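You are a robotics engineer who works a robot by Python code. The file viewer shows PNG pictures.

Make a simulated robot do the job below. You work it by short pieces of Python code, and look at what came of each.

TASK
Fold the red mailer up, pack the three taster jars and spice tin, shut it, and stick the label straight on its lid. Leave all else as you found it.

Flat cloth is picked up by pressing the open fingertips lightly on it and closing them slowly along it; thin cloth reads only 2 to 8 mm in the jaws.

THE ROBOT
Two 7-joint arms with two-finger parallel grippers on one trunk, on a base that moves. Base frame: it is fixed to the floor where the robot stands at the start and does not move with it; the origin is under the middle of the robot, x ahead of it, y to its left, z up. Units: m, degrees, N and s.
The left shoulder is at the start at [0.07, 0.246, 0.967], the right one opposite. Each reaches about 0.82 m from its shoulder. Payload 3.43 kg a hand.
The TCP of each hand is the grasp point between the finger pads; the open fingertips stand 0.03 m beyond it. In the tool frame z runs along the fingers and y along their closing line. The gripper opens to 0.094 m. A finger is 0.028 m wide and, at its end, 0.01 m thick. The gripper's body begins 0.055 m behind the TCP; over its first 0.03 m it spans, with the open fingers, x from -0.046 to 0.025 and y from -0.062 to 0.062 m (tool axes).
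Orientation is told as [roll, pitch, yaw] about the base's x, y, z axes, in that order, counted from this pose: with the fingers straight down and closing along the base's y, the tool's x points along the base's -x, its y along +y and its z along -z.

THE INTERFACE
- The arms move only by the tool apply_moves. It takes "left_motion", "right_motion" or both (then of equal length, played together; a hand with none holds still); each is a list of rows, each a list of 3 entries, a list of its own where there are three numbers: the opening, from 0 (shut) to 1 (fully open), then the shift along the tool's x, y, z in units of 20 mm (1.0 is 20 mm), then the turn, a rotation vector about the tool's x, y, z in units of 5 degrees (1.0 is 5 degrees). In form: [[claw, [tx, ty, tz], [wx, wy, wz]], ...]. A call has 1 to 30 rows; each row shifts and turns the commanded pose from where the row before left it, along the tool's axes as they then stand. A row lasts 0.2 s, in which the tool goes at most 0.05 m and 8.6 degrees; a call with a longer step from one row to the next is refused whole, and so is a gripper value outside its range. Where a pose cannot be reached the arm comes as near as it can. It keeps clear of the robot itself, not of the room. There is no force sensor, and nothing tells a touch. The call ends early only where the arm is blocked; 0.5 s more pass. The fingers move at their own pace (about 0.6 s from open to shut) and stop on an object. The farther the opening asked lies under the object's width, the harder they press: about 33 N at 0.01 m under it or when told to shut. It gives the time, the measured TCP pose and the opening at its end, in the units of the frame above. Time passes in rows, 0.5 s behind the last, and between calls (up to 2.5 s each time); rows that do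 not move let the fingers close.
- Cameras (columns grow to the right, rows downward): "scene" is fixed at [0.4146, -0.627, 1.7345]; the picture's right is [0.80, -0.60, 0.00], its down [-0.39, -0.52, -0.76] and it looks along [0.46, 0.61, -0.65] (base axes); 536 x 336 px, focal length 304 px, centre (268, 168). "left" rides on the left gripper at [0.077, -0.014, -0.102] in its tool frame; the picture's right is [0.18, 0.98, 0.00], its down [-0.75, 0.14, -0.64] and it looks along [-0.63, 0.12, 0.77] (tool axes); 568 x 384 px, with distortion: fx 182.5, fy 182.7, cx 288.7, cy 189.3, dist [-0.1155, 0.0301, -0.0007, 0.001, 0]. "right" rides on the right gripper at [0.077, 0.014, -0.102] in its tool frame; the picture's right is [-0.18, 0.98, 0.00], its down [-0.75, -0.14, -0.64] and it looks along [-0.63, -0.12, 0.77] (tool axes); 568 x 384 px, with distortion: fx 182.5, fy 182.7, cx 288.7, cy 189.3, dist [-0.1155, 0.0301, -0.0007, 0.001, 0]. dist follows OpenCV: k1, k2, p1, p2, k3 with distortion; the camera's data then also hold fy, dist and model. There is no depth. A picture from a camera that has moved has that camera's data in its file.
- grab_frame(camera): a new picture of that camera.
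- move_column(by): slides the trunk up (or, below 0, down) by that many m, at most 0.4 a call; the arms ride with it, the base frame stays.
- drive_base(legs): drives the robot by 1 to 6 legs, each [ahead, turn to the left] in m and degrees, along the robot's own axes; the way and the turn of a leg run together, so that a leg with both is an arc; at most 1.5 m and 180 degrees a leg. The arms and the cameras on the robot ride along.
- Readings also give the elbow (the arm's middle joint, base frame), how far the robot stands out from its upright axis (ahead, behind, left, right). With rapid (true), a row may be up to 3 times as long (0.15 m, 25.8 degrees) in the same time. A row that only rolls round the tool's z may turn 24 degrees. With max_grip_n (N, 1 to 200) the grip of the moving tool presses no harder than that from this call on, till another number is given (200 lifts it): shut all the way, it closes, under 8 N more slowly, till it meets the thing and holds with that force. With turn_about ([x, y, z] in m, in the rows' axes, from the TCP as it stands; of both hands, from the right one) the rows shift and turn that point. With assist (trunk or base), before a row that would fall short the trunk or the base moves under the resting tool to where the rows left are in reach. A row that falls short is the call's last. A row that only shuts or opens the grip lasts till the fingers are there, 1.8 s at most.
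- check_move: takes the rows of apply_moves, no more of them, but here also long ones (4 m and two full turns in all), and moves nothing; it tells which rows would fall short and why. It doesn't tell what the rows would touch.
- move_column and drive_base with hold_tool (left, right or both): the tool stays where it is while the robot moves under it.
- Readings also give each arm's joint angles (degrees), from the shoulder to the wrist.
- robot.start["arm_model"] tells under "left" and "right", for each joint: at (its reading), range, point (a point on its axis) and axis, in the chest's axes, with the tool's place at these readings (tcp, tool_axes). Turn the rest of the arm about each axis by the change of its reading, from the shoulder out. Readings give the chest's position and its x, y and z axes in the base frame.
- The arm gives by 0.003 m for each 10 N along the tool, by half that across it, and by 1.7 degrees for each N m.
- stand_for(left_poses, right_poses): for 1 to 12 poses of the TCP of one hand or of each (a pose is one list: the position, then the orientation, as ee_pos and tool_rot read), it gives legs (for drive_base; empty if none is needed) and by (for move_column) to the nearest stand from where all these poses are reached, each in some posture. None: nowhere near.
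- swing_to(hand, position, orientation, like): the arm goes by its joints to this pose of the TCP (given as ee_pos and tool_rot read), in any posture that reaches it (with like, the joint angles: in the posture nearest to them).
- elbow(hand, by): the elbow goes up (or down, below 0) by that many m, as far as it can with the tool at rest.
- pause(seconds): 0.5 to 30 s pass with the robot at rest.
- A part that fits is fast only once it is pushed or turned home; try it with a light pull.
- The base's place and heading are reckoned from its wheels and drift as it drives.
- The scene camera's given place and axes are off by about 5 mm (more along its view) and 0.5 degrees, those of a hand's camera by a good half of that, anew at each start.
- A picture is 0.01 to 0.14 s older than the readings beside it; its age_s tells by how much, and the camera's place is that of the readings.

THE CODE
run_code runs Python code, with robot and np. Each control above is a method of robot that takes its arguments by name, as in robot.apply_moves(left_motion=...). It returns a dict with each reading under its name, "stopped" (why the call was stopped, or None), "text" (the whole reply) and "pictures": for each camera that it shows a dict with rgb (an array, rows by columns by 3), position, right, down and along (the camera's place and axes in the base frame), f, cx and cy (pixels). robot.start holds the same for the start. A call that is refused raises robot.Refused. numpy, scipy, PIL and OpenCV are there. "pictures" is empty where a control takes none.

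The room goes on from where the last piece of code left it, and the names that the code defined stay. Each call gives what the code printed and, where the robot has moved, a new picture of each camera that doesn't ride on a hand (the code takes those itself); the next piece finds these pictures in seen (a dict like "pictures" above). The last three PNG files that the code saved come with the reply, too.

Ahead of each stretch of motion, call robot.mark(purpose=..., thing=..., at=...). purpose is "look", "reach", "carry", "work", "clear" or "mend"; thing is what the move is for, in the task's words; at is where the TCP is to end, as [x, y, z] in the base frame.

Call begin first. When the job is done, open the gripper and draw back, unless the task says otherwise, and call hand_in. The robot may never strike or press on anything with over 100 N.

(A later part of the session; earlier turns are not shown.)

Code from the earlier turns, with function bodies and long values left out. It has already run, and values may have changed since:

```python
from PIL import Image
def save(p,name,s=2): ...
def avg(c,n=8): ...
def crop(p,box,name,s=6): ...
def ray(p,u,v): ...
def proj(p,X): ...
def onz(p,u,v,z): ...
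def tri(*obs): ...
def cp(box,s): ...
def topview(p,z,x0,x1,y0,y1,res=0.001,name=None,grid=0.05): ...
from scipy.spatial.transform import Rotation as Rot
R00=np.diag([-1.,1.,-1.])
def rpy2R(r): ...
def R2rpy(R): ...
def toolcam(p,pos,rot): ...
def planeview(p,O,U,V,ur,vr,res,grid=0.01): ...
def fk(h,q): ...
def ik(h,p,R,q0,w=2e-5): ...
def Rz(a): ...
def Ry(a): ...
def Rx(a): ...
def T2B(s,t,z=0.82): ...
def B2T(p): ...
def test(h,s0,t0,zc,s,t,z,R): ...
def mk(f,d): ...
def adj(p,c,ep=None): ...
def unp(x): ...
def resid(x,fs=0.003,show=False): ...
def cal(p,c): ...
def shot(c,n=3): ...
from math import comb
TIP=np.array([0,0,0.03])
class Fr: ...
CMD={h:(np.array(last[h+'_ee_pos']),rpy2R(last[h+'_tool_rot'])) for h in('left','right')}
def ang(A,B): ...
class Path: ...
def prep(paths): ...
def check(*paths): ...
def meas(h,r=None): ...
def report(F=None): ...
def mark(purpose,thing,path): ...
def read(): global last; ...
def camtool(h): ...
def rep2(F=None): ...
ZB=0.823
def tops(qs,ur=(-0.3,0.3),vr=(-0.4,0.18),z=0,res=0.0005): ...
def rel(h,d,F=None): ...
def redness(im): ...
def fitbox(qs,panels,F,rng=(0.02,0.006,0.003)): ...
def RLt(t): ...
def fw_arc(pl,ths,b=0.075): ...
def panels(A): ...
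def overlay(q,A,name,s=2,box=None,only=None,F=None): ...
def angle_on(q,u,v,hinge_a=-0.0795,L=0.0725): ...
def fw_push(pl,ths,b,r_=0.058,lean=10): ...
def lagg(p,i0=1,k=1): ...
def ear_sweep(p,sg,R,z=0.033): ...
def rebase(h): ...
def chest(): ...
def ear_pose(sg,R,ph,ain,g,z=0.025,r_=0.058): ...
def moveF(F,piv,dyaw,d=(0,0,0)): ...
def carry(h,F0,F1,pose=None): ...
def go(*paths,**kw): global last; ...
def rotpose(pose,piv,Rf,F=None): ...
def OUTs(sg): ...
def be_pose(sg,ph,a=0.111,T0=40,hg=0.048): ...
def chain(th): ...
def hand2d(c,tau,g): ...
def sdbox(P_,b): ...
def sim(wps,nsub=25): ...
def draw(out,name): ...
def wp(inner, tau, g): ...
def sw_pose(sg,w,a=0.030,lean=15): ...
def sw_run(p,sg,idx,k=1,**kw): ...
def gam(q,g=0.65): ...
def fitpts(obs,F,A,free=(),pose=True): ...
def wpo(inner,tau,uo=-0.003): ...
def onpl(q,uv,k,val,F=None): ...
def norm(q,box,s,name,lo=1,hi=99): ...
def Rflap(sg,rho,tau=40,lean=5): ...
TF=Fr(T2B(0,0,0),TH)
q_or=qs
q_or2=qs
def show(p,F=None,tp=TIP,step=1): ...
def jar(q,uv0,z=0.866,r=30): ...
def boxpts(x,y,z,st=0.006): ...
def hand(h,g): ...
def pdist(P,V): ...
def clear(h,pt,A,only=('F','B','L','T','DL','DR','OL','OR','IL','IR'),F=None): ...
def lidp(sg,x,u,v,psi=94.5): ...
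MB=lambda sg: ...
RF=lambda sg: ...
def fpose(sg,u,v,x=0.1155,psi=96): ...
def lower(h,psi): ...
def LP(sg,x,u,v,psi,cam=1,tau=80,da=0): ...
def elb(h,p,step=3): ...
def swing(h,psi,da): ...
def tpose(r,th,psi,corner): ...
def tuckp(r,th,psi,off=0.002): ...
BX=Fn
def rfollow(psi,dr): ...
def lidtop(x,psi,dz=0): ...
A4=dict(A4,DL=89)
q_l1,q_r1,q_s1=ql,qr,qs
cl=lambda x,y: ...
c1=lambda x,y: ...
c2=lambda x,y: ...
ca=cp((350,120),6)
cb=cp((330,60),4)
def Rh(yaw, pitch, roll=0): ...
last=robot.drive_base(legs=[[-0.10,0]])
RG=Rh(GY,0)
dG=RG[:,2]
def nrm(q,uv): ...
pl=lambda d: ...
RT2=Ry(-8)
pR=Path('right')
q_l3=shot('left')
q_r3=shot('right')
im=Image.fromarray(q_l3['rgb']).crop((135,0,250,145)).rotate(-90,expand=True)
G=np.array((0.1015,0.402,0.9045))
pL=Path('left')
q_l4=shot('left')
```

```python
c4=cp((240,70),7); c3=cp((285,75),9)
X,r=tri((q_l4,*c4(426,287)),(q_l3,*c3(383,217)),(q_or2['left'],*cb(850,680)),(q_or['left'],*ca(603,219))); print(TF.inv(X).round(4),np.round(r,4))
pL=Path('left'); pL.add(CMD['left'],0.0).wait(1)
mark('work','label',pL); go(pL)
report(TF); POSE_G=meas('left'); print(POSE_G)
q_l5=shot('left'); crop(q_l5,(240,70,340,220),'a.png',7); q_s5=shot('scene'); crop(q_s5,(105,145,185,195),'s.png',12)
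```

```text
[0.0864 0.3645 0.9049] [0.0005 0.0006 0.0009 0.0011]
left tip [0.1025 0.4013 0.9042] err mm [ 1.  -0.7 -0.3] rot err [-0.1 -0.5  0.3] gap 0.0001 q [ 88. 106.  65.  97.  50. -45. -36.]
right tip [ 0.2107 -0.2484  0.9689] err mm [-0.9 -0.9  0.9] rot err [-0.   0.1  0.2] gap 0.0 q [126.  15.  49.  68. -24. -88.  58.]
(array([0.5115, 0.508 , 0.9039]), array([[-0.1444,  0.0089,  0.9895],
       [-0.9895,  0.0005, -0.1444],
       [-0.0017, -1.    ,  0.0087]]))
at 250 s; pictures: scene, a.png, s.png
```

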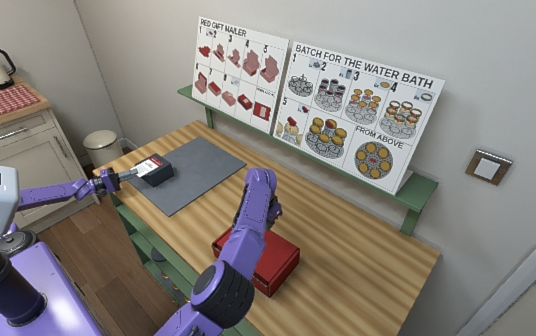

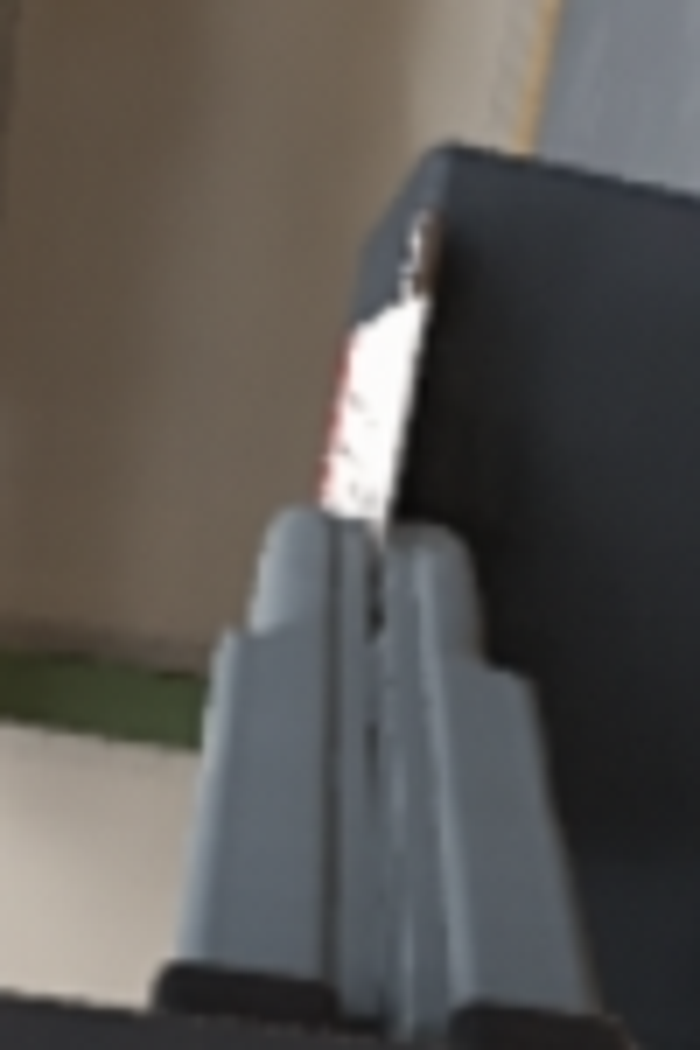

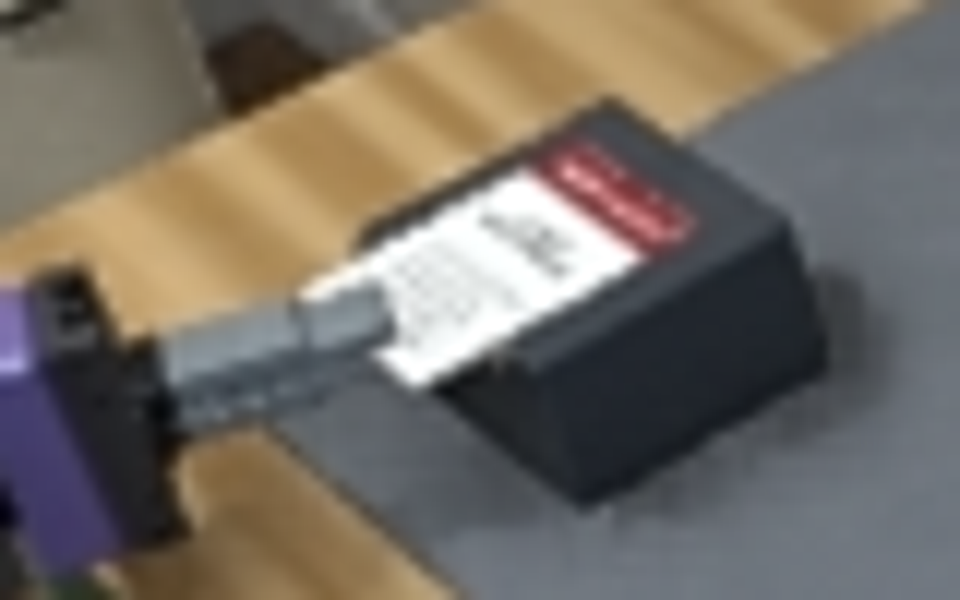

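```python
pL=Path('left'); pL.to(TF.pose(G+[-0.014,0,0.022],RG@R00.T),n=5)
mark('work','label',pL); go(pL)
report(TF)
q_l6=shot('left'); crop(q_l6,(240,60,390,220),'a.png',6); q_s6=shot('scene'); crop(q_s6,(105,145,185,195),'s.png',12)
```

```text
left tip [0.0865 0.4006 0.9266] err mm [-1.  -1.4  0.1] rot err [ 0.1 -0.1  0.2] gap 0.0001 q [ 86. 111.  70. 101.  45. -43. -32.]
right tip [ 0.2109 -0.2482  0.9689] err mm [-0.8 -0.7  0.9] rot err [-0.   0.1  0.2] gap 0.0 q [126.  15.  49.  68. -25. -87.  58.]
at 252 s; pictures: scene, a.png, s.png
```

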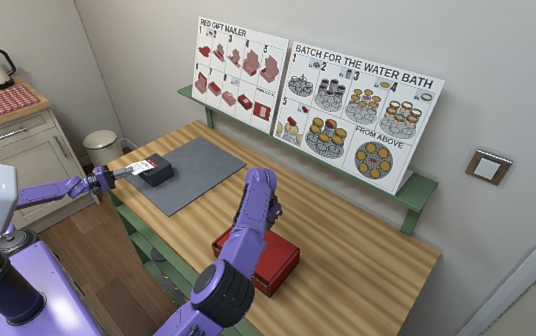

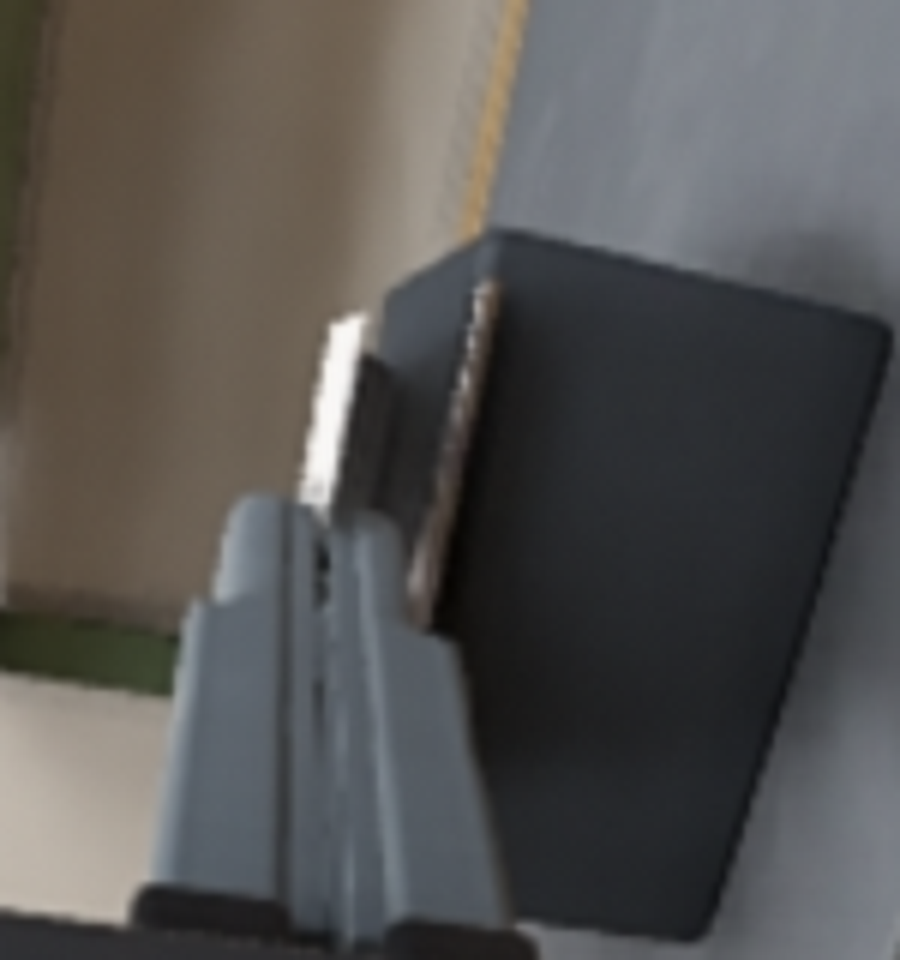

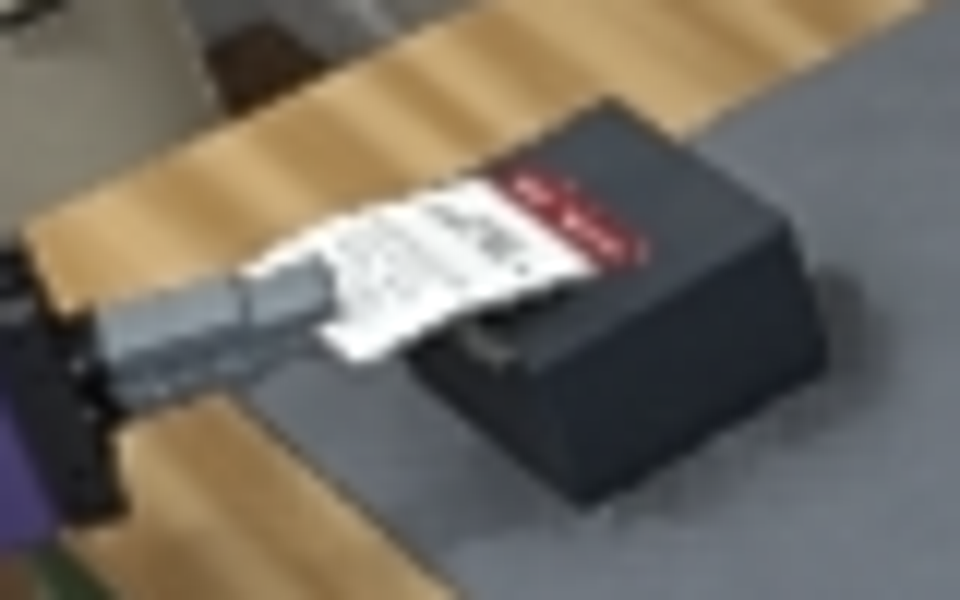

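```python
pL=Path('left'); pL.to(TF.pose((0.085,0.25,0.995),RG@R00.T),via=[TF.P((0.075,0.40,0.995))],n=8)
elb('left',pL,4)
mark('carry','label',pL); go(pL)
report(TF)
q_l7=shot('left'); crop(q_l7,(240,60,390,220),'a.png',6); q_s7=shot('scene'); crop(q_s7,(115,135,215,205),'s.png',10); q_r7=shot('right'); save(q_r7,'r.png',2)
```

```text
0 [ 85. 110.  70. 101.  45. -43. -32.] 0.0 elbow [-0.41  0.4   1.07]
  4 [ 84. 118.  80. 117.  39. -29. -32.] 0.0 elbow [-0.45  0.39  1.08]
  8 [102. 119.  66. 132.  41.  -8. -51.] 0.0 elbow [-0.45  0.39  1.04]
left tip [0.085  0.2474 0.9958] err mm [ 0.  -2.6  0.8] rot err [-0.1 -0.2 -0.2] gap 0.0001 q [103. 119.  66. 132.  40.  -8. -49.]
right tip [ 0.2111 -0.2483  0.9688] err mm [-0.6 -0.8  0.8] rot err [-0.   0.1  0.2] gap 0.0 q [126.  15.  49.  68. -25. -87.  58.]
at 254 s; pictures: scene, a.png, s.png, r.png
```

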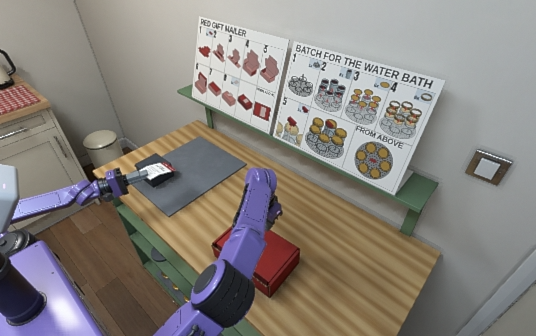

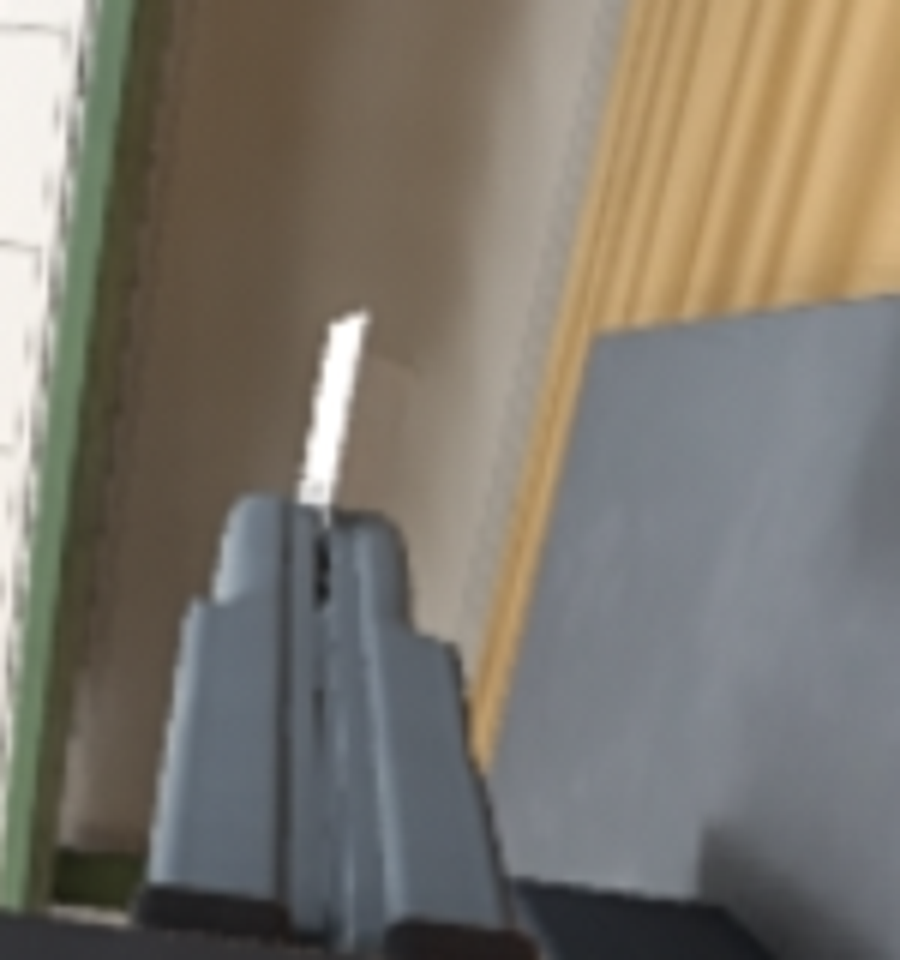

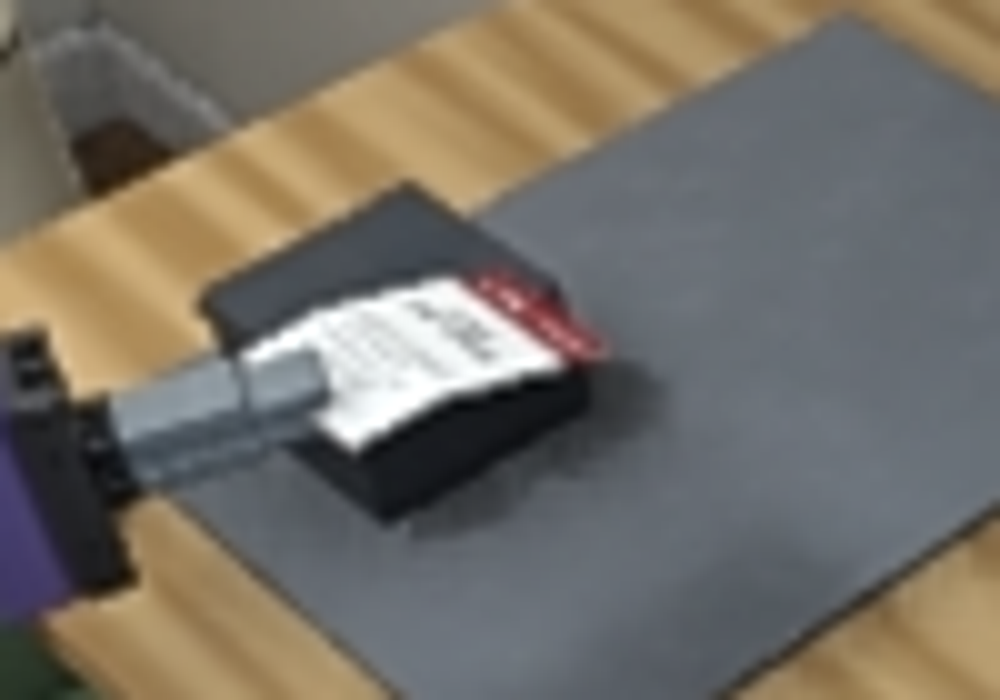

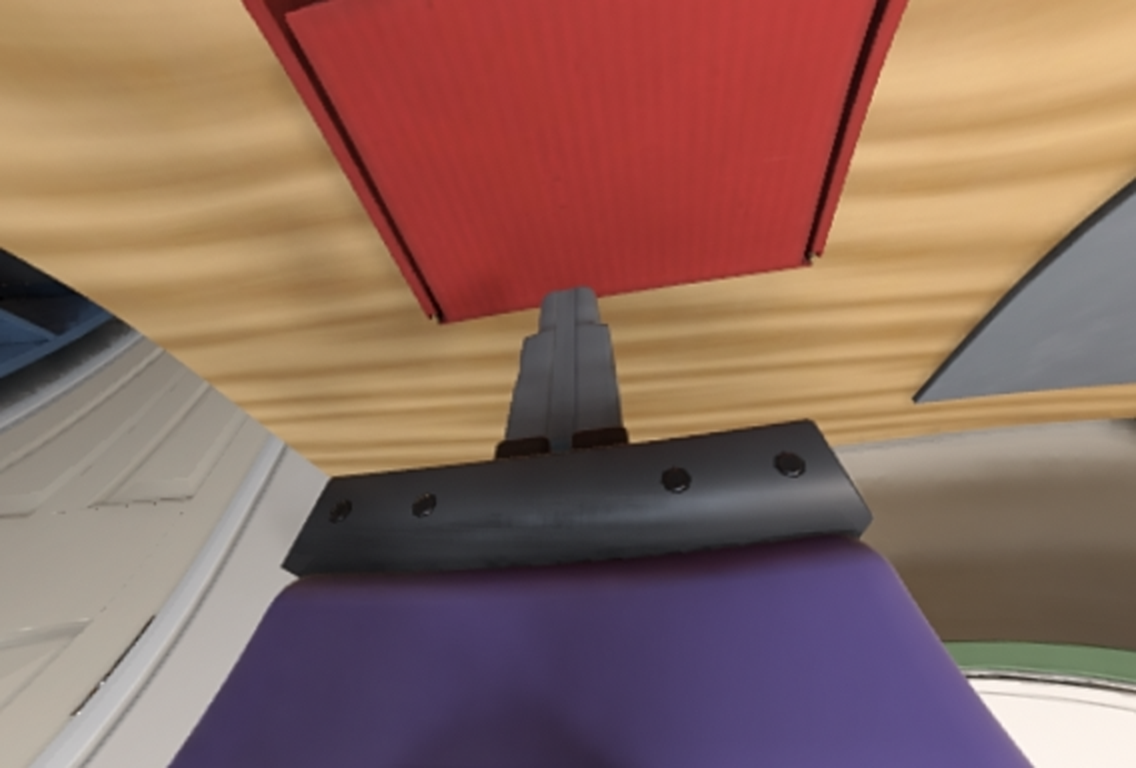

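```python
c6=cp((240,60),6)
tipT=TF.inv(meas('left')[0]+meas('left')[1]@TIP); print(tipT)
for nm,uv,dt in [('nR',c6(368,311),-0.0368),('fR',c6(419,375),-0.0345),('mid',c6(365,350),-0.0355)]:
    X=onpl(q_l7,uv,1,tipT[1]+dt,TF); print(nm,X)
c7=cp((115,135),10)
for nm,a,b in [('nR',c6(368,311),c7(354,453)),('fR',c6(419,375),c7(610,357))]:
    X,r=tri((q_l7,*a),(q_s7,*b)); print(nm,(TF.inv(X)-tipT).round(4),np.round(r,4))
crop(q_r7,(385,110,430,145),'a.png',16); crop(q_r7,(200,140,245,175),'b.png',16); crop(q_r7,(115,0,165,30),'c.png',16)
```

```text
[0.085  0.2474 0.9958]
nR [0.0698 0.2106 0.9958]
fR [0.1626 0.2129 0.9731]
mid [0.1301 0.2119 0.9885]
nR [-0.0184 -0.0375 -0.0008] [0.0015 0.0015]
fR [ 0.0894 -0.0355 -0.0253] [0.0008 0.0008]
at 254 s; pictures: a.png, b.png, c.png
```

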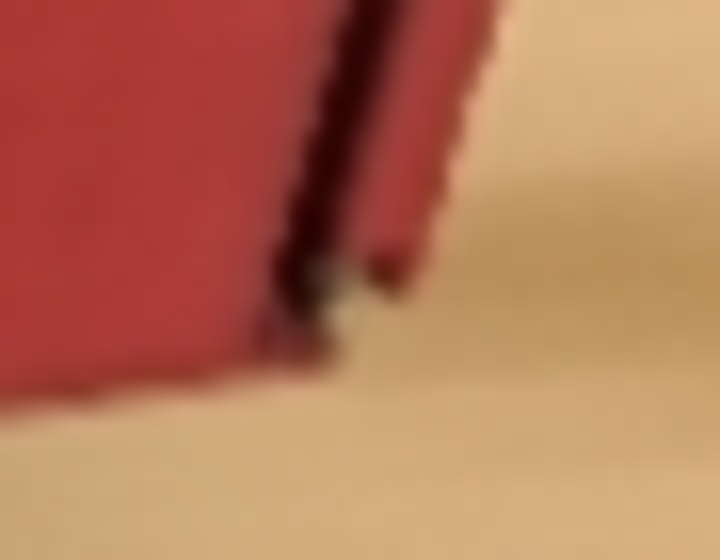

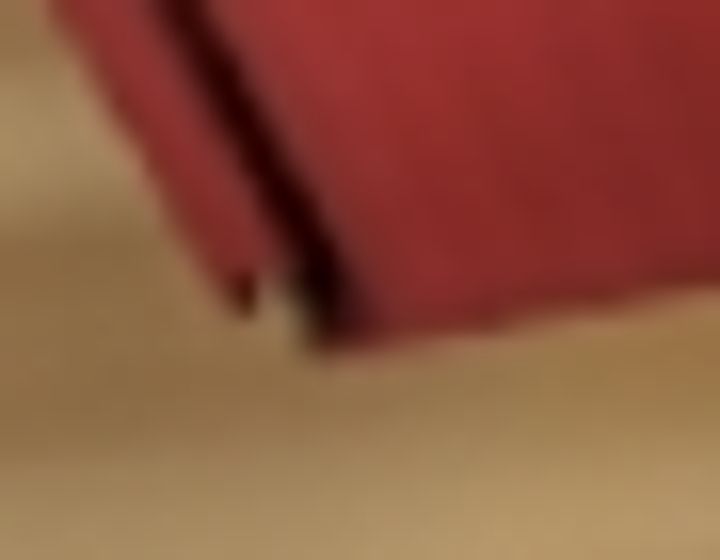

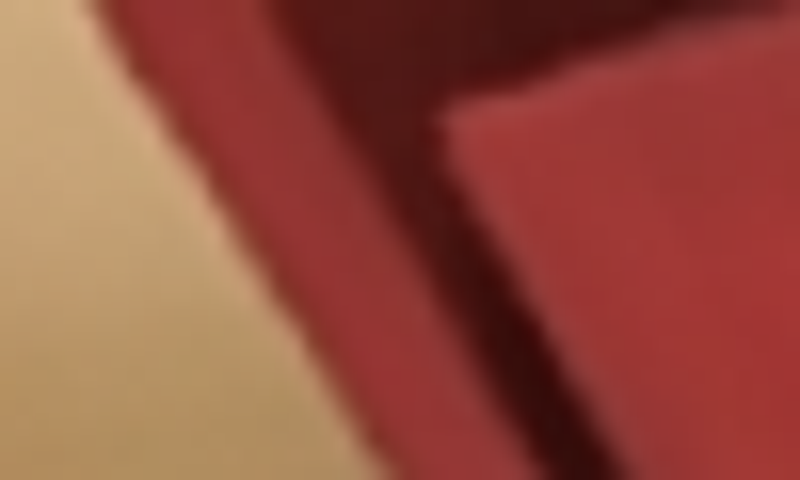

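```python
cA=cp((385,110),16); cB=cp((200,140),16); cC=cp((115,0),16)
for nm,a,b in [('wall BL',cA(410,297),c1(137,950)),('wall BR',cB(240,322),c2(545,916)),('lid FR',cC(434,108),c2(219,238)),('back L',cA(333,372),c1(113,966)),('back R',cB(305,357),c2(572,926))]:
    X,r=tri((q_r7,*a),(q_r1,*b)); print(nm,(BX.inv(X)*1000).round(1),np.round(r,4),(BX.inv(onz(q_r7,*a,ZB+0.0735))*1000).round(1))
# edges of the side walls' outer top, from the right camera
def edge_pts(q,P0,P1,n=25,w=0.006,z=0.0735,F=BX):
    im=q['rgb'].astype(float); f=(im[...,0]-im[...,1])/(im[...,0]+im[...,1]+1); P0,P1=np.array(P0),np.array(P1); d=(P1-P0)/np.linalg.norm(P1-P0); nn=np.array([-d[1],d[0]]); out=[]
    from scipy.ndimage import map_coordinates as mc
    for u in np.linspace(0,1,n):
        s=np.linspace(-w,w,61); pts=P0+u*(P1-P0)+s[:,None]*nn; uv=proj(q,np.array([F.P((a,b,z)) for a,b in pts]))
        if uv[:,1].min()<1: continue
        v=mc(f,[uv[:,1],uv[:,0]],order=1); m=(v[:8].mean()+v[-8:].mean())/2; k=np.where(np.diff(np.sign(v-m))!=0)[0]
        if len(k): k=k[len(k)//2]; out.append(pts[k]+(m-v[k])/(v[k+1]-v[k])*(pts[k+1]-pts[k]))
    return np.array(out)
for nm,P0,P1,ax in [('left',(-0.05,0.124),(0.07,0.123),0),('right',(-0.07,-0.124),(0.07,-0.125),0),('back',(0.082,0.005),(0.083,0.10),1),('back2',(0.081,-0.105),(0.081,-0.05),1)]:
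    e=edge_pts(q_r7,P0,P1,w=0.005); k=np.polyfit(e[:,ax],e[:,1-ax],1); print(nm,len(e),'yaw',round(np.degrees(k[0])*(1 if ax==0 else -1),2),'off',round(k[1]*1000,1))
```

```text
wall BL [ 78.4 122.1  73.1] [0. 0.] [ 78.1 121.8  73.5]
wall BR [  78.  -126.3   71.7] [0.0003 0.0003] [  76.8 -124.8   73.5]
lid FR [ -73.1 -113.5   69.3] [0.0001 0.0001] [ -72.6 -111.    73.5]
back L [ 86.  119.3  70.6] [0. 0.] [ 83.9 117.4  73.5]
back R [  82.7 -122.3   71.7] [0.0001 0.0001] [  81.4 -121.2   73.5]
left 20 yaw -0.64 off 122.3
right 25 yaw -0.6 off -124.2
back 25 yaw -0.43 off 82.3
back2 25 yaw -0.15 off 82.0
at 254 s; pictures: none, as the robot has not moved
```

```python
LD=Fr(BX.P(0,-0.001,0),BX.yaw-0.55)
def lpose(a,b,z,pitch=4,yaw=-20.9,roll=0): return LD.pose((a,b,z),Rx(roll)@Ry(pitch)@Rh(yaw,0)@R00.T)
pL=Path('left'); pL.to(lpose(-0.036,-0.022,0.126),via=[TF.P((0.125,0.03,0.955))],v=0.036)
show(pL,LD,TIP,2); elb('left',pL,2); check(pL)
```

```text
0 [-0.053  0.486  0.172] 0.0
2 [-0.049  0.446  0.165] 0.0
4 [-0.044  0.393  0.157] 0.0
6 [-0.04   0.333  0.149] 0.0
8 [-0.037  0.267  0.142] 0.0
10 [-0.035  0.199  0.136] 0.0
12 [-0.034  0.133  0.132] 0.0
14 [-0.034  0.072  0.129] 0.0
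16 [-0.035  0.019  0.127] 0.0
18 [-0.036 -0.022  0.126] 0.0
  0 [102. 119.  66. 132.  40.  -8. -49.] 0.0 elbow [-0.45  0.39  1.03]
  2 [121. 120.  49. 136.  33.   3. -55.] 0.0 elbow [-0.44  0.38  0.99]
  4 [142. 124.  28. 140.  19.  17. -57.] 0.0 elbow [-0.41  0.37  0.93]
  6 [160. 131.   6. 142.   4.  30. -59.] 0.0 elbow [-0.37  0.34  0.88]
  8 [170. 147.  -9. 142.  -6.  39. -73.] 0.0075 elbow [-0.35  0.27  0.82]
  10 [170. 147. -20. 141. -22.  36. -60.] 0.0443 elbow [-0.36  0.27  0.82]
  12 [170. 147. -28. 140. -33.  33. -52.] 0.0857 elbow [-0.36  0.26  0.82]
  14 [170. 147. -33. 140. -40.  31. -47.] 0.1274 elbow [-0.36  0.26  0.82]
  16 [170. 147. -38. 139. -45.  29. -44.] 0.1654 elbow [-0.36  0.26  0.82]
  18 [170. 147. -40. 139. -47.  28. -42.] 0.196 elbow [-0.36  0.26  0.82]
check 18 rows: every row is in reach
at 254 s; pictures: scene
```

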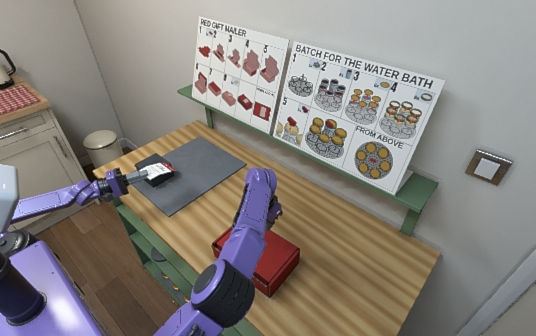

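```python
def chain(h,keys,n,ease=True):
    # keys: list of (tip in table frame, tool axes in base frame); smooth Bezier in position and rotation vector
    p=Path(h); p0,R0,g=p.end; C=np.array([p0+R0@TIP]+[k[0] for k in keys]); W=np.array([np.zeros(3)]+[Rot.from_matrix(k[1]@R0.T).as_rotvec() for k in keys]); k=len(C)-1
    uu=np.linspace(0,1,301); Bm=np.array([comb(k,i)*uu**i*(1-uu)**(k-i) for i in range(k+1)]).T; B=Bm@C; Wv=Bm@W
    L=np.r_[0,np.cumsum(np.linalg.norm(np.diff(B,axis=0),axis=1))]
    for i in range(1,n+1):
        u=i/n; u=0.6*u+0.4*(3*u*u-2*u**3) if ease else u
        f=lambda M:np.array([np.interp(u*L[-1],L,M[:,j]) for j in range(3)]); R=Rot.from_rotvec(f(Wv)).as_matrix()@R0; p.pts.append((f(B)-R@TIP,R,g))
    return p
endp=lpose(-0.036,-0.022,0.126); tipe=endp[0]+endp[1]@TIP
for (s1,y1,y2) in [(0.22,-45,-45),(0.26,-35,-40)]:
    pL=chain('left',[(TF.P((s1,0.17,1.0)),TF.R@Rh(y1,0)),(LD.P((-0.045,0.15,0.14)),TF.R@Rh(y2,2)),(tipe,endp[1])],19)
    print(s1,y1); elb('left',pL,2)
    Acl=dict(A4); Acl.update(L=94,T=80)
    for i in range(10,20,1): print(i,LD.inv(pL.pts[i][0]+pL.pts[i][1]@TIP).round(3),clear('left',pL.pts[i],Acl,only=('F','L','OL'),F=LD))
print(A4)
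```

```text
0.22 -45
  0 [102. 119.  66. 132.  40.  -8. -49.] 0.0 elbow [-0.45  0.39  1.03]
  2 [101. 109.  67. 126.  41. -12. -45.] 0.0 elbow [-0.4   0.4   1.05]
  4 [104.  99.  64. 123.  45. -14. -47.] 0.0 elbow [-0.36  0.41  1.05]
  6 [106.  90.  60. 123.  70. -13. -71.] 0.0 elbow [-0.31  0.41  1.06]
  8 [ 106.   81.   58.  125.  112.  -17. -110.] 0.0 elbow [-0.27  0.4   1.07]
  10 [ 109.   69.   53.  128.  142.  -31. -129.] 0.0 elbow [-0.21  0.38  1.09]
  12 [ 106.   54.   55.  129.  162.  -49. -134.] 0.0 elbow [-0.15  0.34  1.11]
  14 [  63.   47.   94.  125.  164.  -53. -160.] 0.0201 elbow [-0.14  0.31  0.97]
  16 [  46.   28.  107.  118.  164.  -64. -172.] 0.0241 elbow [-0.14  0.23  0.89]
  18 [  44.   13.  107.  109.  164.  -76. -172.] 0.0219 elbow [-0.14  0.16  0.87]
  19 [  43.    7.  107.  105.  164.  -80. -172.] 0.0192 elbow [-0.14  0.13  0.86]
10 [-0.005  0.224  0.152] {'fing': ('OL', 113), 'body': ('table', 96), 'wrist': ('table', 112), 'cam': ('table', 151)}
11 [-0.011  0.191  0.148] {'fing': ('OL', 86), 'body': ('table', 92), 'wrist': ('table', 109), 'cam': ('OL', 137)}
12 [-0.017  0.159  0.144] {'fing': ('OL', 65), 'body': ('OL', 75), 'wrist': ('table', 106), 'cam': ('OL', 121)}
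13 [-0.023  0.128  0.141] {'fing': ('OL', 51), 'body': ('OL', 48), 'wrist': ('table', 104), 'cam': ('F', 109)}
14 [-0.027  0.097  0.138] {'fing': ('OL', 47), 'body': ('F', 30), 'wrist': ('F', 89), 'cam': ('F', 107)}
15 [-0.031  0.069  0.135] {'fing': ('L', 45), 'body': ('F', 18), 'wrist': ('F', 77), 'cam': ('F', 110)}
16 [-0.034  0.042  0.132] {'fing': ('L', 42), 'body': ('F', 16), 'wrist': ('F', 72), 'cam': ('F', 111)}
17 [-0.036  0.018  0.13 ] {'fing': ('L', 40), 'body': ('F', 21), 'wrist': ('F', 76), 'cam': ('F', 112)}
18 [-0.036 -0.004  0.128] {'fing': ('L', 38), 'body': ('F', 25), 'wrist': ('F', 80), 'cam': ('F', 111)}
19 [-0.036 -0.022  0.126] {'fing': ('L', 37), 'body': ('F', 27), 'wrist': ('F', 83), 'cam': ('F', 109)}
0.26 -35
  0 [102. 119.  66. 132.  40.  -8. -49.] 0.0 elbow [-0.45  0.39  1.03]
  2 [110. 110.  60. 127.  42.  -7. -51.] 0.0 elbow [-0.41  0.4   1.03]
  4 [133. 103.  37. 123.  48.  -4. -59.] 0.0 elbow [-0.36  0.41  1.02]
  6 [170. 104.   1. 124.   9.   2. -27.] 0.0059 elbow [-0.32  0.4   1.  ]
  8 [170. 114.  -0. 131.  31.  10. -62.] 0.0405 elbow [-0.33  0.38  0.95]
  10 [ 170.  147.   -6.  135.   34.   25. -101.] 0.0595 elbow [-0.35  0.27  0.82]
  12 [170. 147. -16. 138.   9.  24. -81.] 0.0791 elbow [-0.35  0.27  0.82]
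  14 [170. 147. -26. 139. -14.  24. -64.] 0.107 elbow [-0.36  0.27  0.82]
  16 [170. 147. -33. 139. -32.  26. -52.] 0.1418 elbow [-0.36  0.26  0.82]
  18 [170. 147. -39. 139. -43.  28. -44.] 0.1788 elbow [-0.36  0.26  0.82]
  19 [170. 147. -40. 139. -47.  28. -42.] 0.196 elbow [-0.36  0.26  0.82]
10 [0.008 0.228 0.152] {'fing': ('OL', 116), 'body': ('table', 96), 'wrist': ('table', 113), 'cam': ('OL', 143)}
11 [0.    0.194 0.148] {'fing': ('OL', 88), 'body': ('table', 93), 'wrist': ('table', 110), 'cam': ('OL', 125)}
12 [-0.008  0.162  0.145] {'fing': ('OL', 67), 'body': ('OL', 71), 'wrist': ('table', 107), 'cam': ('OL', 112)}
13 [-0.016  0.13   0.141] {'fing': ('OL', 51), 'body': ('OL', 43), 'wrist': ('F', 102), 'cam': ('F', 103)}
14 [-0.022  0.1    0.138] {'fing': ('OL', 47), 'body': ('F', 27), 'wrist': ('F', 86), 'cam': ('F', 104)}
15 [-0.028  0.071  0.135] {'fing': ('L', 45), 'body': ('F', 17), 'wrist': ('F', 77), 'cam': ('F', 107)}
16 [-0.033  0.044  0.132] {'fing': ('L', 43), 'body': ('F', 17), 'wrist': ('F', 73), 'cam': ('F', 110)}
17 [-0.035  0.019  0.13 ] {'fing': ('L', 40), 'body': ('F', 21), 'wrist': ('F', 77), 'cam': ('F', 111)}
18 [-0.036 -0.003  0.128] {'fing': ('L', 38), 'body': ('F', 25), 'wrist': ('F', 80), 'cam': ('F', 111)}
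19 [-0.036 -0.022  0.126] {'fing': ('L', 37), 'body': ('F', 27), 'wrist': ('F', 83), 'cam': ('F', 109)}
{'F': np.float64(86.89343424693736), 'B': 86, 'FEL': 90, 'BEL': 90, 'FER': 90, 'BER': 90, 'OL': 90, 'SL': 88, 'IL': 92, 'OR': 90, 'SR': 88, 'IR': 92, 'L': np.float64(76.5), 'DL': 89, 'DR': 88, 'T': 88}
at 254 s; pictures: none, as the robot has not moved
```

```python
c=np.array(last['chest position']); Rc=np.array(last['chest axes']).T
qn=np.array(last['left_joint angles'],float)
def qpose(q): p,R,pts=fk('left',q); return c+Rc@p,Rc@R,c+Rc@pts.T.T@np.eye(3) if False else (c+pts@Rc.T)
def qik(pose,q): return ik('left',Rc.T@(pose[0]-c),Rc.T@pose[1],np.array(q,float))
def desc(q):
    p,R,pts=qpose(q); z=TF.R.T@R[:,2]; x=TF.R.T@R[:,0]
    return f"tip {LD.inv(p+R@TIP).round(3)} yaw {np.degrees(np.arctan2(z[1],z[0])):.0f} pitch {-np.degrees(np.arcsin(z[2])):.0f} roll {np.degrees(np.arcsin(x[2])):.0f} elbow {TF.inv(pts[3]).round(2)}"
for seed in ([85,15,75,105,-35,95,-15],[100,10,60,105,-25,105,-8]):
    qe,e=qik(endp,seed); print('end',qe.round(),round(e,4))
    for u in np.linspace(0,1,11): q=qn+(qe-qn)*u; print('  ',q.round(),desc(q))
```

```text
end [ 86.   9.  76. 107. -36.  98. -16.] 0.0
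   [103. 119.  66. 132.  40.  -8. -49.] tip [-0.054  0.484  0.173] yaw -20 pitch -0 roll 0 elbow [-0.45  0.39  1.03]
   [101. 108.  67. 130.  32.   2. -46.] tip [-0.023  0.45   0.141] yaw -22 pitch 9 roll -2 elbow [-0.4   0.4   1.05]
   [ 99.  97.  68. 127.  25.  13. -43.] tip [0.004 0.415 0.115] yaw -22 pitch 16 roll -5 elbow [-0.34  0.41  1.06]
   [ 98.  86.  69. 125.  17.  24. -39.] tip [0.028 0.377 0.095] yaw -21 pitch 21 roll -8 elbow [-0.29  0.41  1.07]
   [ 96.  75.  70. 122.   9.  34. -36.] tip [0.047 0.334 0.083] yaw -19 pitch 23 roll -11 elbow [-0.24  0.39  1.07]
   [ 94.  64.  71. 120.   2.  45. -33.] tip [0.06  0.284 0.078] yaw -17 pitch 23 roll -14 elbow [-0.19  0.37  1.07]
   [ 93.  53.  72. 117.  -6.  55. -29.] tip [0.065 0.227 0.079] yaw -15 pitch 21 roll -15 elbow [-0.14  0.33  1.07]
   [ 91.  42.  73. 114. -14.  66. -26.] tip [0.059 0.166 0.085] yaw -15 pitch 17 roll -14 elbow [-0.11  0.29  1.07]
   [ 89.  31.  74. 112. -21.  77. -23.] tip [0.041 0.101 0.096] yaw -15 pitch 13 roll -12 elbow [-0.08  0.24  1.06]
   [ 87.  20.  75. 109. -29.  87. -19.] tip [0.009 0.038 0.11 ] yaw -16 pitch 8 roll -6 elbow [-0.06  0.19  1.05]
   [ 86.   9.  76. 107. -36.  98. -16.] tip [-0.036 -0.022  0.126] yaw -17 pitch 4 roll 1 elbow [-0.05  0.14  1.04]
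end [ 99.   5.  66. 107. -28.  98.  -4.] 0.0
   [103. 119.  66. 132.  40.  -8. -49.] tip [-0.054  0.484  0.173] yaw -20 pitch -0 roll 0 elbow [-0.45  0.39  1.03]
   [102. 107.  66. 130.  33.   2. -45.] tip [-0.021  0.445  0.143] yaw -23 pitch 9 roll 0 elbow [-0.4   0.4   1.05]
   [102.  96.  66. 127.  26.  13. -40.] tip [0.006 0.406 0.119] yaw -23 pitch 16 roll -1 elbow [-0.34  0.41  1.06]
   [102.  85.  66. 125.  20.  24. -36.] tip [0.028 0.365 0.1  ] yaw -22 pitch 21 roll -3 elbow [-0.28  0.4   1.07]
   [101.  73.  66. 122.  13.  34. -31.] tip [0.047 0.322 0.089] yaw -20 pitch 24 roll -5 elbow [-0.23  0.39  1.08]
   [101.  62.  66. 120.   6.  45. -26.] tip [0.059 0.274 0.085] yaw -17 pitch 25 roll -8 elbow [-0.18  0.36  1.09]
   [101.  50.  66. 117.  -1.  56. -22.] tip [0.064 0.22  0.087] yaw -15 pitch 23 roll -9 elbow [-0.14  0.32  1.1 ]
   [100.  39.  66. 114.  -7.  66. -17.] tip [0.058 0.161 0.094] yaw -14 pitch 19 roll -10 elbow [-0.1   0.28  1.1 ]
   [100.  27.  66. 112. -14.  77. -13.] tip [0.041 0.1   0.104] yaw -14 pitch 15 roll -8 elbow [-0.07  0.23  1.1 ]
   [ 99.  16.  66. 109. -21.  88.  -8.] tip [0.009 0.037 0.115] yaw -15 pitch 9 roll -4 elbow [-0.06  0.17  1.11]
   [ 99.   5.  66. 107. -28.  98.  -4.] tip [-0.036 -0.022  0.126] yaw -17 pitch 4 roll 1 elbow [-0.05  0.11  1.1 ]
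at 254 s; pictures: none, as the robot has not moved
```

```python
def track(p,q=None,dq=0):
    q=(qn if q is None else q)+dq; Q=[];E=[]
    for pp,R,g in p.pts:
        q,e=qik((pp,R),q); Q.append(q);E.append(e)
    return np.array(Q),np.array(E)
res=[]
for a1,z1 in [(0.02,0.185),(0.07,0.185)]:
  for y1 in (-15,-25,-35):
    for p1 in (12,22,32):
      pL=chain('left',[(LD.P((a1,0.40,z1)),TF.R@Rh(y1,p1)),(LD.P((-0.035,0.15,0.155)),TF.R@Rh(-22,p1*0.5)),(tipe,endp[1])],19)
      Q,E=track(pL); print(a1,y1,p1,'err',E.max().round(4),'maxstep',np.abs(np.diff(Q,axis=0)).max().round(),'q4max',Q[:,3].max().round(),'q1max',Q[:,0].max().round(),'end',Q[-1].round())
```

```text
0.02 -15 12 err 0.196 maxstep 66.0 q4max 143.0 q1max 170.0 end [170. 147. -40. 139. -47.  28. -42.]
0.02 -15 22 err 0.0 maxstep 9.0 q4max 140.0 q1max 121.0 end [ 99.   5.  66. 107. -28.  98.  -4.]
0.02 -15 32 err 0.0 maxstep 9.0 q4max 139.0 q1max 104.0 end [ 89.   8.  73. 107. -34.  98. -13.]
0.02 -25 12 err 0.0 maxstep 23.0 q4max 139.0 q1max 149.0 end [107.   1.  60. 107. -21.  97.   4.]
0.02 -25 22 err 0.0 maxstep 9.0 q4max 139.0 q1max 109.0 end [ 92.   7.  71. 107. -33.  98. -11.]
0.02 -25 32 err 0.0 maxstep 10.0 q4max 138.0 q1max 102.0 end [ 77.  11.  83. 107. -41.  96. -23.]
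0.02 -35 12 err 0.0 maxstep 20.0 q4max 137.0 q1max 135.0 end [103.   3.  62. 107. -24.  98.   1.]
0.02 -35 22 err 0.0 maxstep 9.0 q4max 137.0 q1max 102.0 end [ 76.  11.  83. 107. -42.  96. -24.]
0.02 -35 32 err 0.0 maxstep 17.0 q4max 137.0 q1max 102.0 end [ 53.  10. 102. 107. -52.  87. -40.]
0.07 -15 12 err 0.0 maxstep 31.0 q4max 136.0 q1max 154.0 end [109.  -0.  59. 107. -20.  97.   6.]
0.07 -15 22 err 0.0 maxstep 9.0 q4max 136.0 q1max 123.0 end [100.   4.  65. 107. -27.  98.  -3.]
0.07 -15 32 err 0.0 maxstep 9.0 q4max 135.0 q1max 106.0 end [ 91.   8.  72. 107. -33.  98. -12.]
0.07 -25 12 err 0.0 maxstep 27.0 q4max 135.0 q1max 147.0 end [107.   0.  59. 107. -21.  97.   5.]
0.07 -25 22 err 0.0 maxstep 9.0 q4max 135.0 q1max 110.0 end [ 92.   7.  71. 107. -32.  98. -10.]
0.07 -25 32 err 0.0 maxstep 9.0 q4max 134.0 q1max 102.0 end [ 78.  11.  82. 107. -41.  96. -22.]
0.07 -35 12 err 0.0001 maxstep 26.0 q4max 134.0 q1max 137.0 end [104.   2.  62. 107. -24.  98.   1.]
0.07 -35 22 err 0.0 maxstep 9.0 q4max 134.0 q1max 102.0 end [ 72.  11.  87. 107. -44.  95. -26.]
0.07 -35 32 err 0.0 maxstep 21.0 q4max 133.0 q1max 102.0 end [ 48.   9. 106. 107. -53.  84. -43.]
at 254 s; pictures: none, as the robot has not moved
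```

```python
pL=chain('left',[(LD.P((0.05,0.40,0.19)),TF.R@Rh(-25,24)),(LD.P((-0.04,0.15,0.15)),TF.R@Rh(-22,11)),(tipe,endp[1])],19)
Q,E=track(pL); print(E.max(),Q[-1].round())
p0,R0=meas('left'); LABT=np.array([R0.T@(TF.P(tipT+d)-p0) for d in [(0.094,-0.0355,-0.025),(0.093,0.042,-0.025),(0.045,0.0,-0.007),(0.075,0,-0.018)]])
ok=True
for i,pt in enumerate(pL.pts):
    W=np.array([LD.inv(pt[0]+pt[1]@x) for x in LABT]); cl_=clear('left',pt,Acl,only=('F','L','OL'),F=LD)
    if i%2 or i>12: print(i,LD.inv(pt[0]+pt[1]@TIP).round(3),'farR',W[0].round(3),'mid z',W[3][2].round(3),cl_['body'])
    if W[:,2].min()<0.088: ok=False
check(pL); print(ok)
if ok:
    mark('carry','label',pL); go(pL); report(LD); print(TF.inv(np.array(last['left_elbow'])))
    q_l8=shot('left'); q_r8=shot('right'); save(q_l8,'l.png',2); save(q_r8,'r.png',2)
```

```text
9.396036423368825e-06 [ 88.   9.  74. 107. -35.  98. -14.]
1 [-0.04   0.473  0.174] farR [0.05  0.432 0.143] mid z 0.152 ('table', 121)
3 [-0.018  0.434  0.176] farR [0.068 0.392 0.136] mid z 0.148 ('table', 132)
5 [-0.006  0.38   0.175] farR [0.077 0.339 0.129] mid z 0.142 ('table', 137)
7 [-0.004  0.319  0.17 ] farR [0.078 0.278 0.122] mid z 0.136 ('table', 134)
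9 [-0.008  0.254  0.164] farR [0.074 0.213 0.116] mid z 0.129 ('table', 127)
11 [-0.016  0.188  0.155] farR [0.067 0.148 0.11 ] mid z 0.123 ('OL', 99)
13 [-0.025  0.125  0.147] farR [0.061 0.086 0.105] mid z 0.117 ('F', 53)
14 [-0.029  0.096  0.143] farR [0.058 0.056 0.102] mid z 0.114 ('F', 42)
15 [-0.032  0.067  0.139] farR [0.056 0.029 0.1  ] mid z 0.111 ('F', 31)
16 [-0.034  0.041  0.135] farR [0.055 0.003 0.099] mid z 0.109 ('F', 29)
17 [-0.035  0.017  0.132] farR [ 0.055 -0.02   0.097] mid z 0.106 ('F', 28)
18 [-0.036 -0.004  0.129] farR [ 0.055 -0.041  0.095] mid z 0.104 ('F', 28)
19 [-0.036 -0.022  0.126] farR [ 0.055 -0.059  0.094] mid z 0.103 ('F', 27)
check 19 rows: every row is in reach
True
left tip [-0.0341 -0.0237  0.1266] err mm [ 1.9 -1.7  0.6] rot err [-0.3 -0.3 -0. ] gap 0.0001 q [ 94.   7.  70. 107. -32.  98.  -9.]
right tip [ 0.0415 -0.0193  0.1458] err mm [-0.6 -0.7  0.8] rot err [-0.   0.1  0.2] gap 0.0 q [126.  15.  49.  68. -25. -88.  58.]
[-0.0509  0.1239  1.0782]
at 258 s; pictures: scene, l.png, r.png
```

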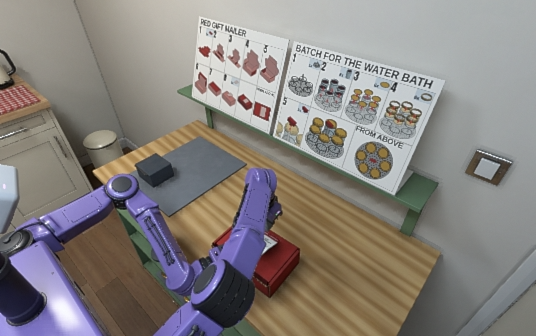

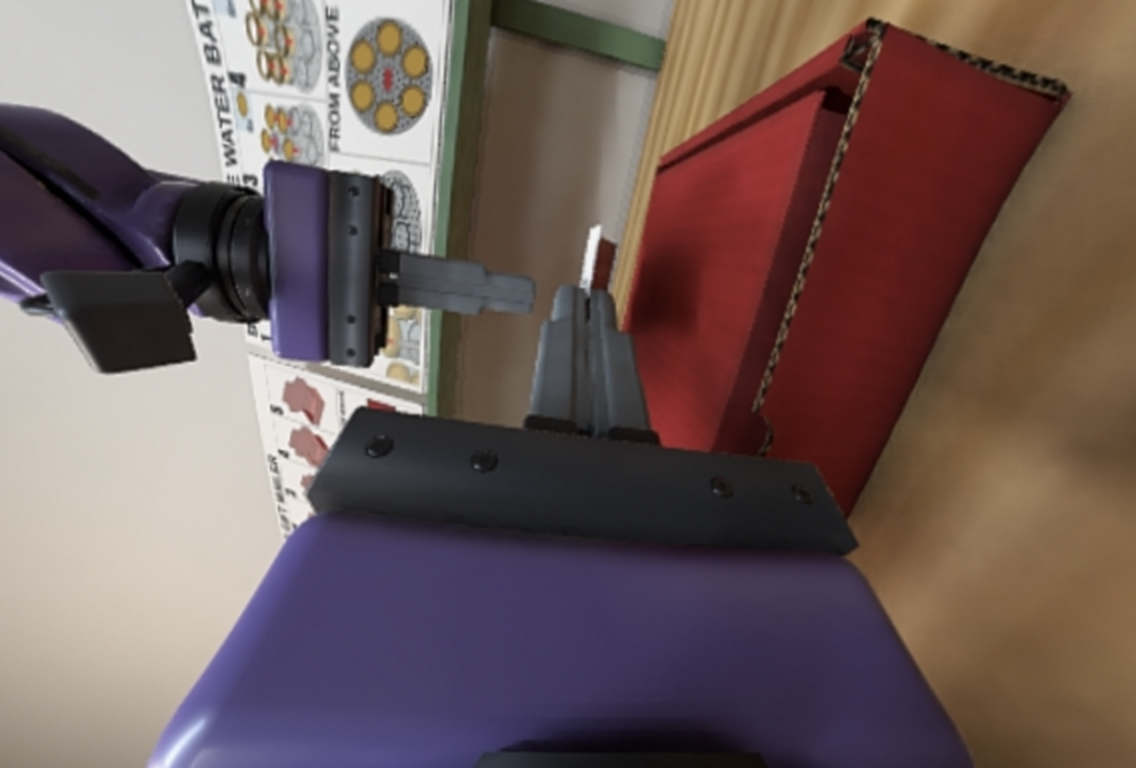

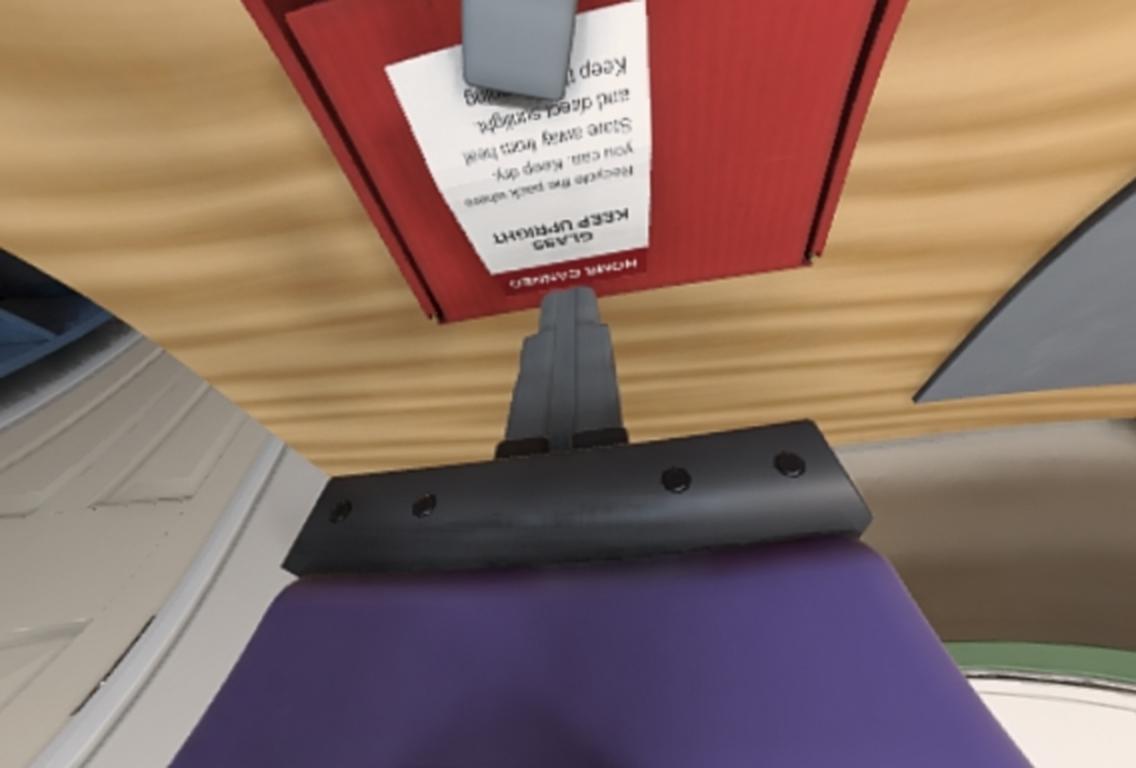

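```python
crop(q_r8,(180,0,340,160),'a.png',7); crop(q_l8,(280,100,330,160),'b.png',14)
```

```text
at 258 s; pictures: a.png, b.png
```

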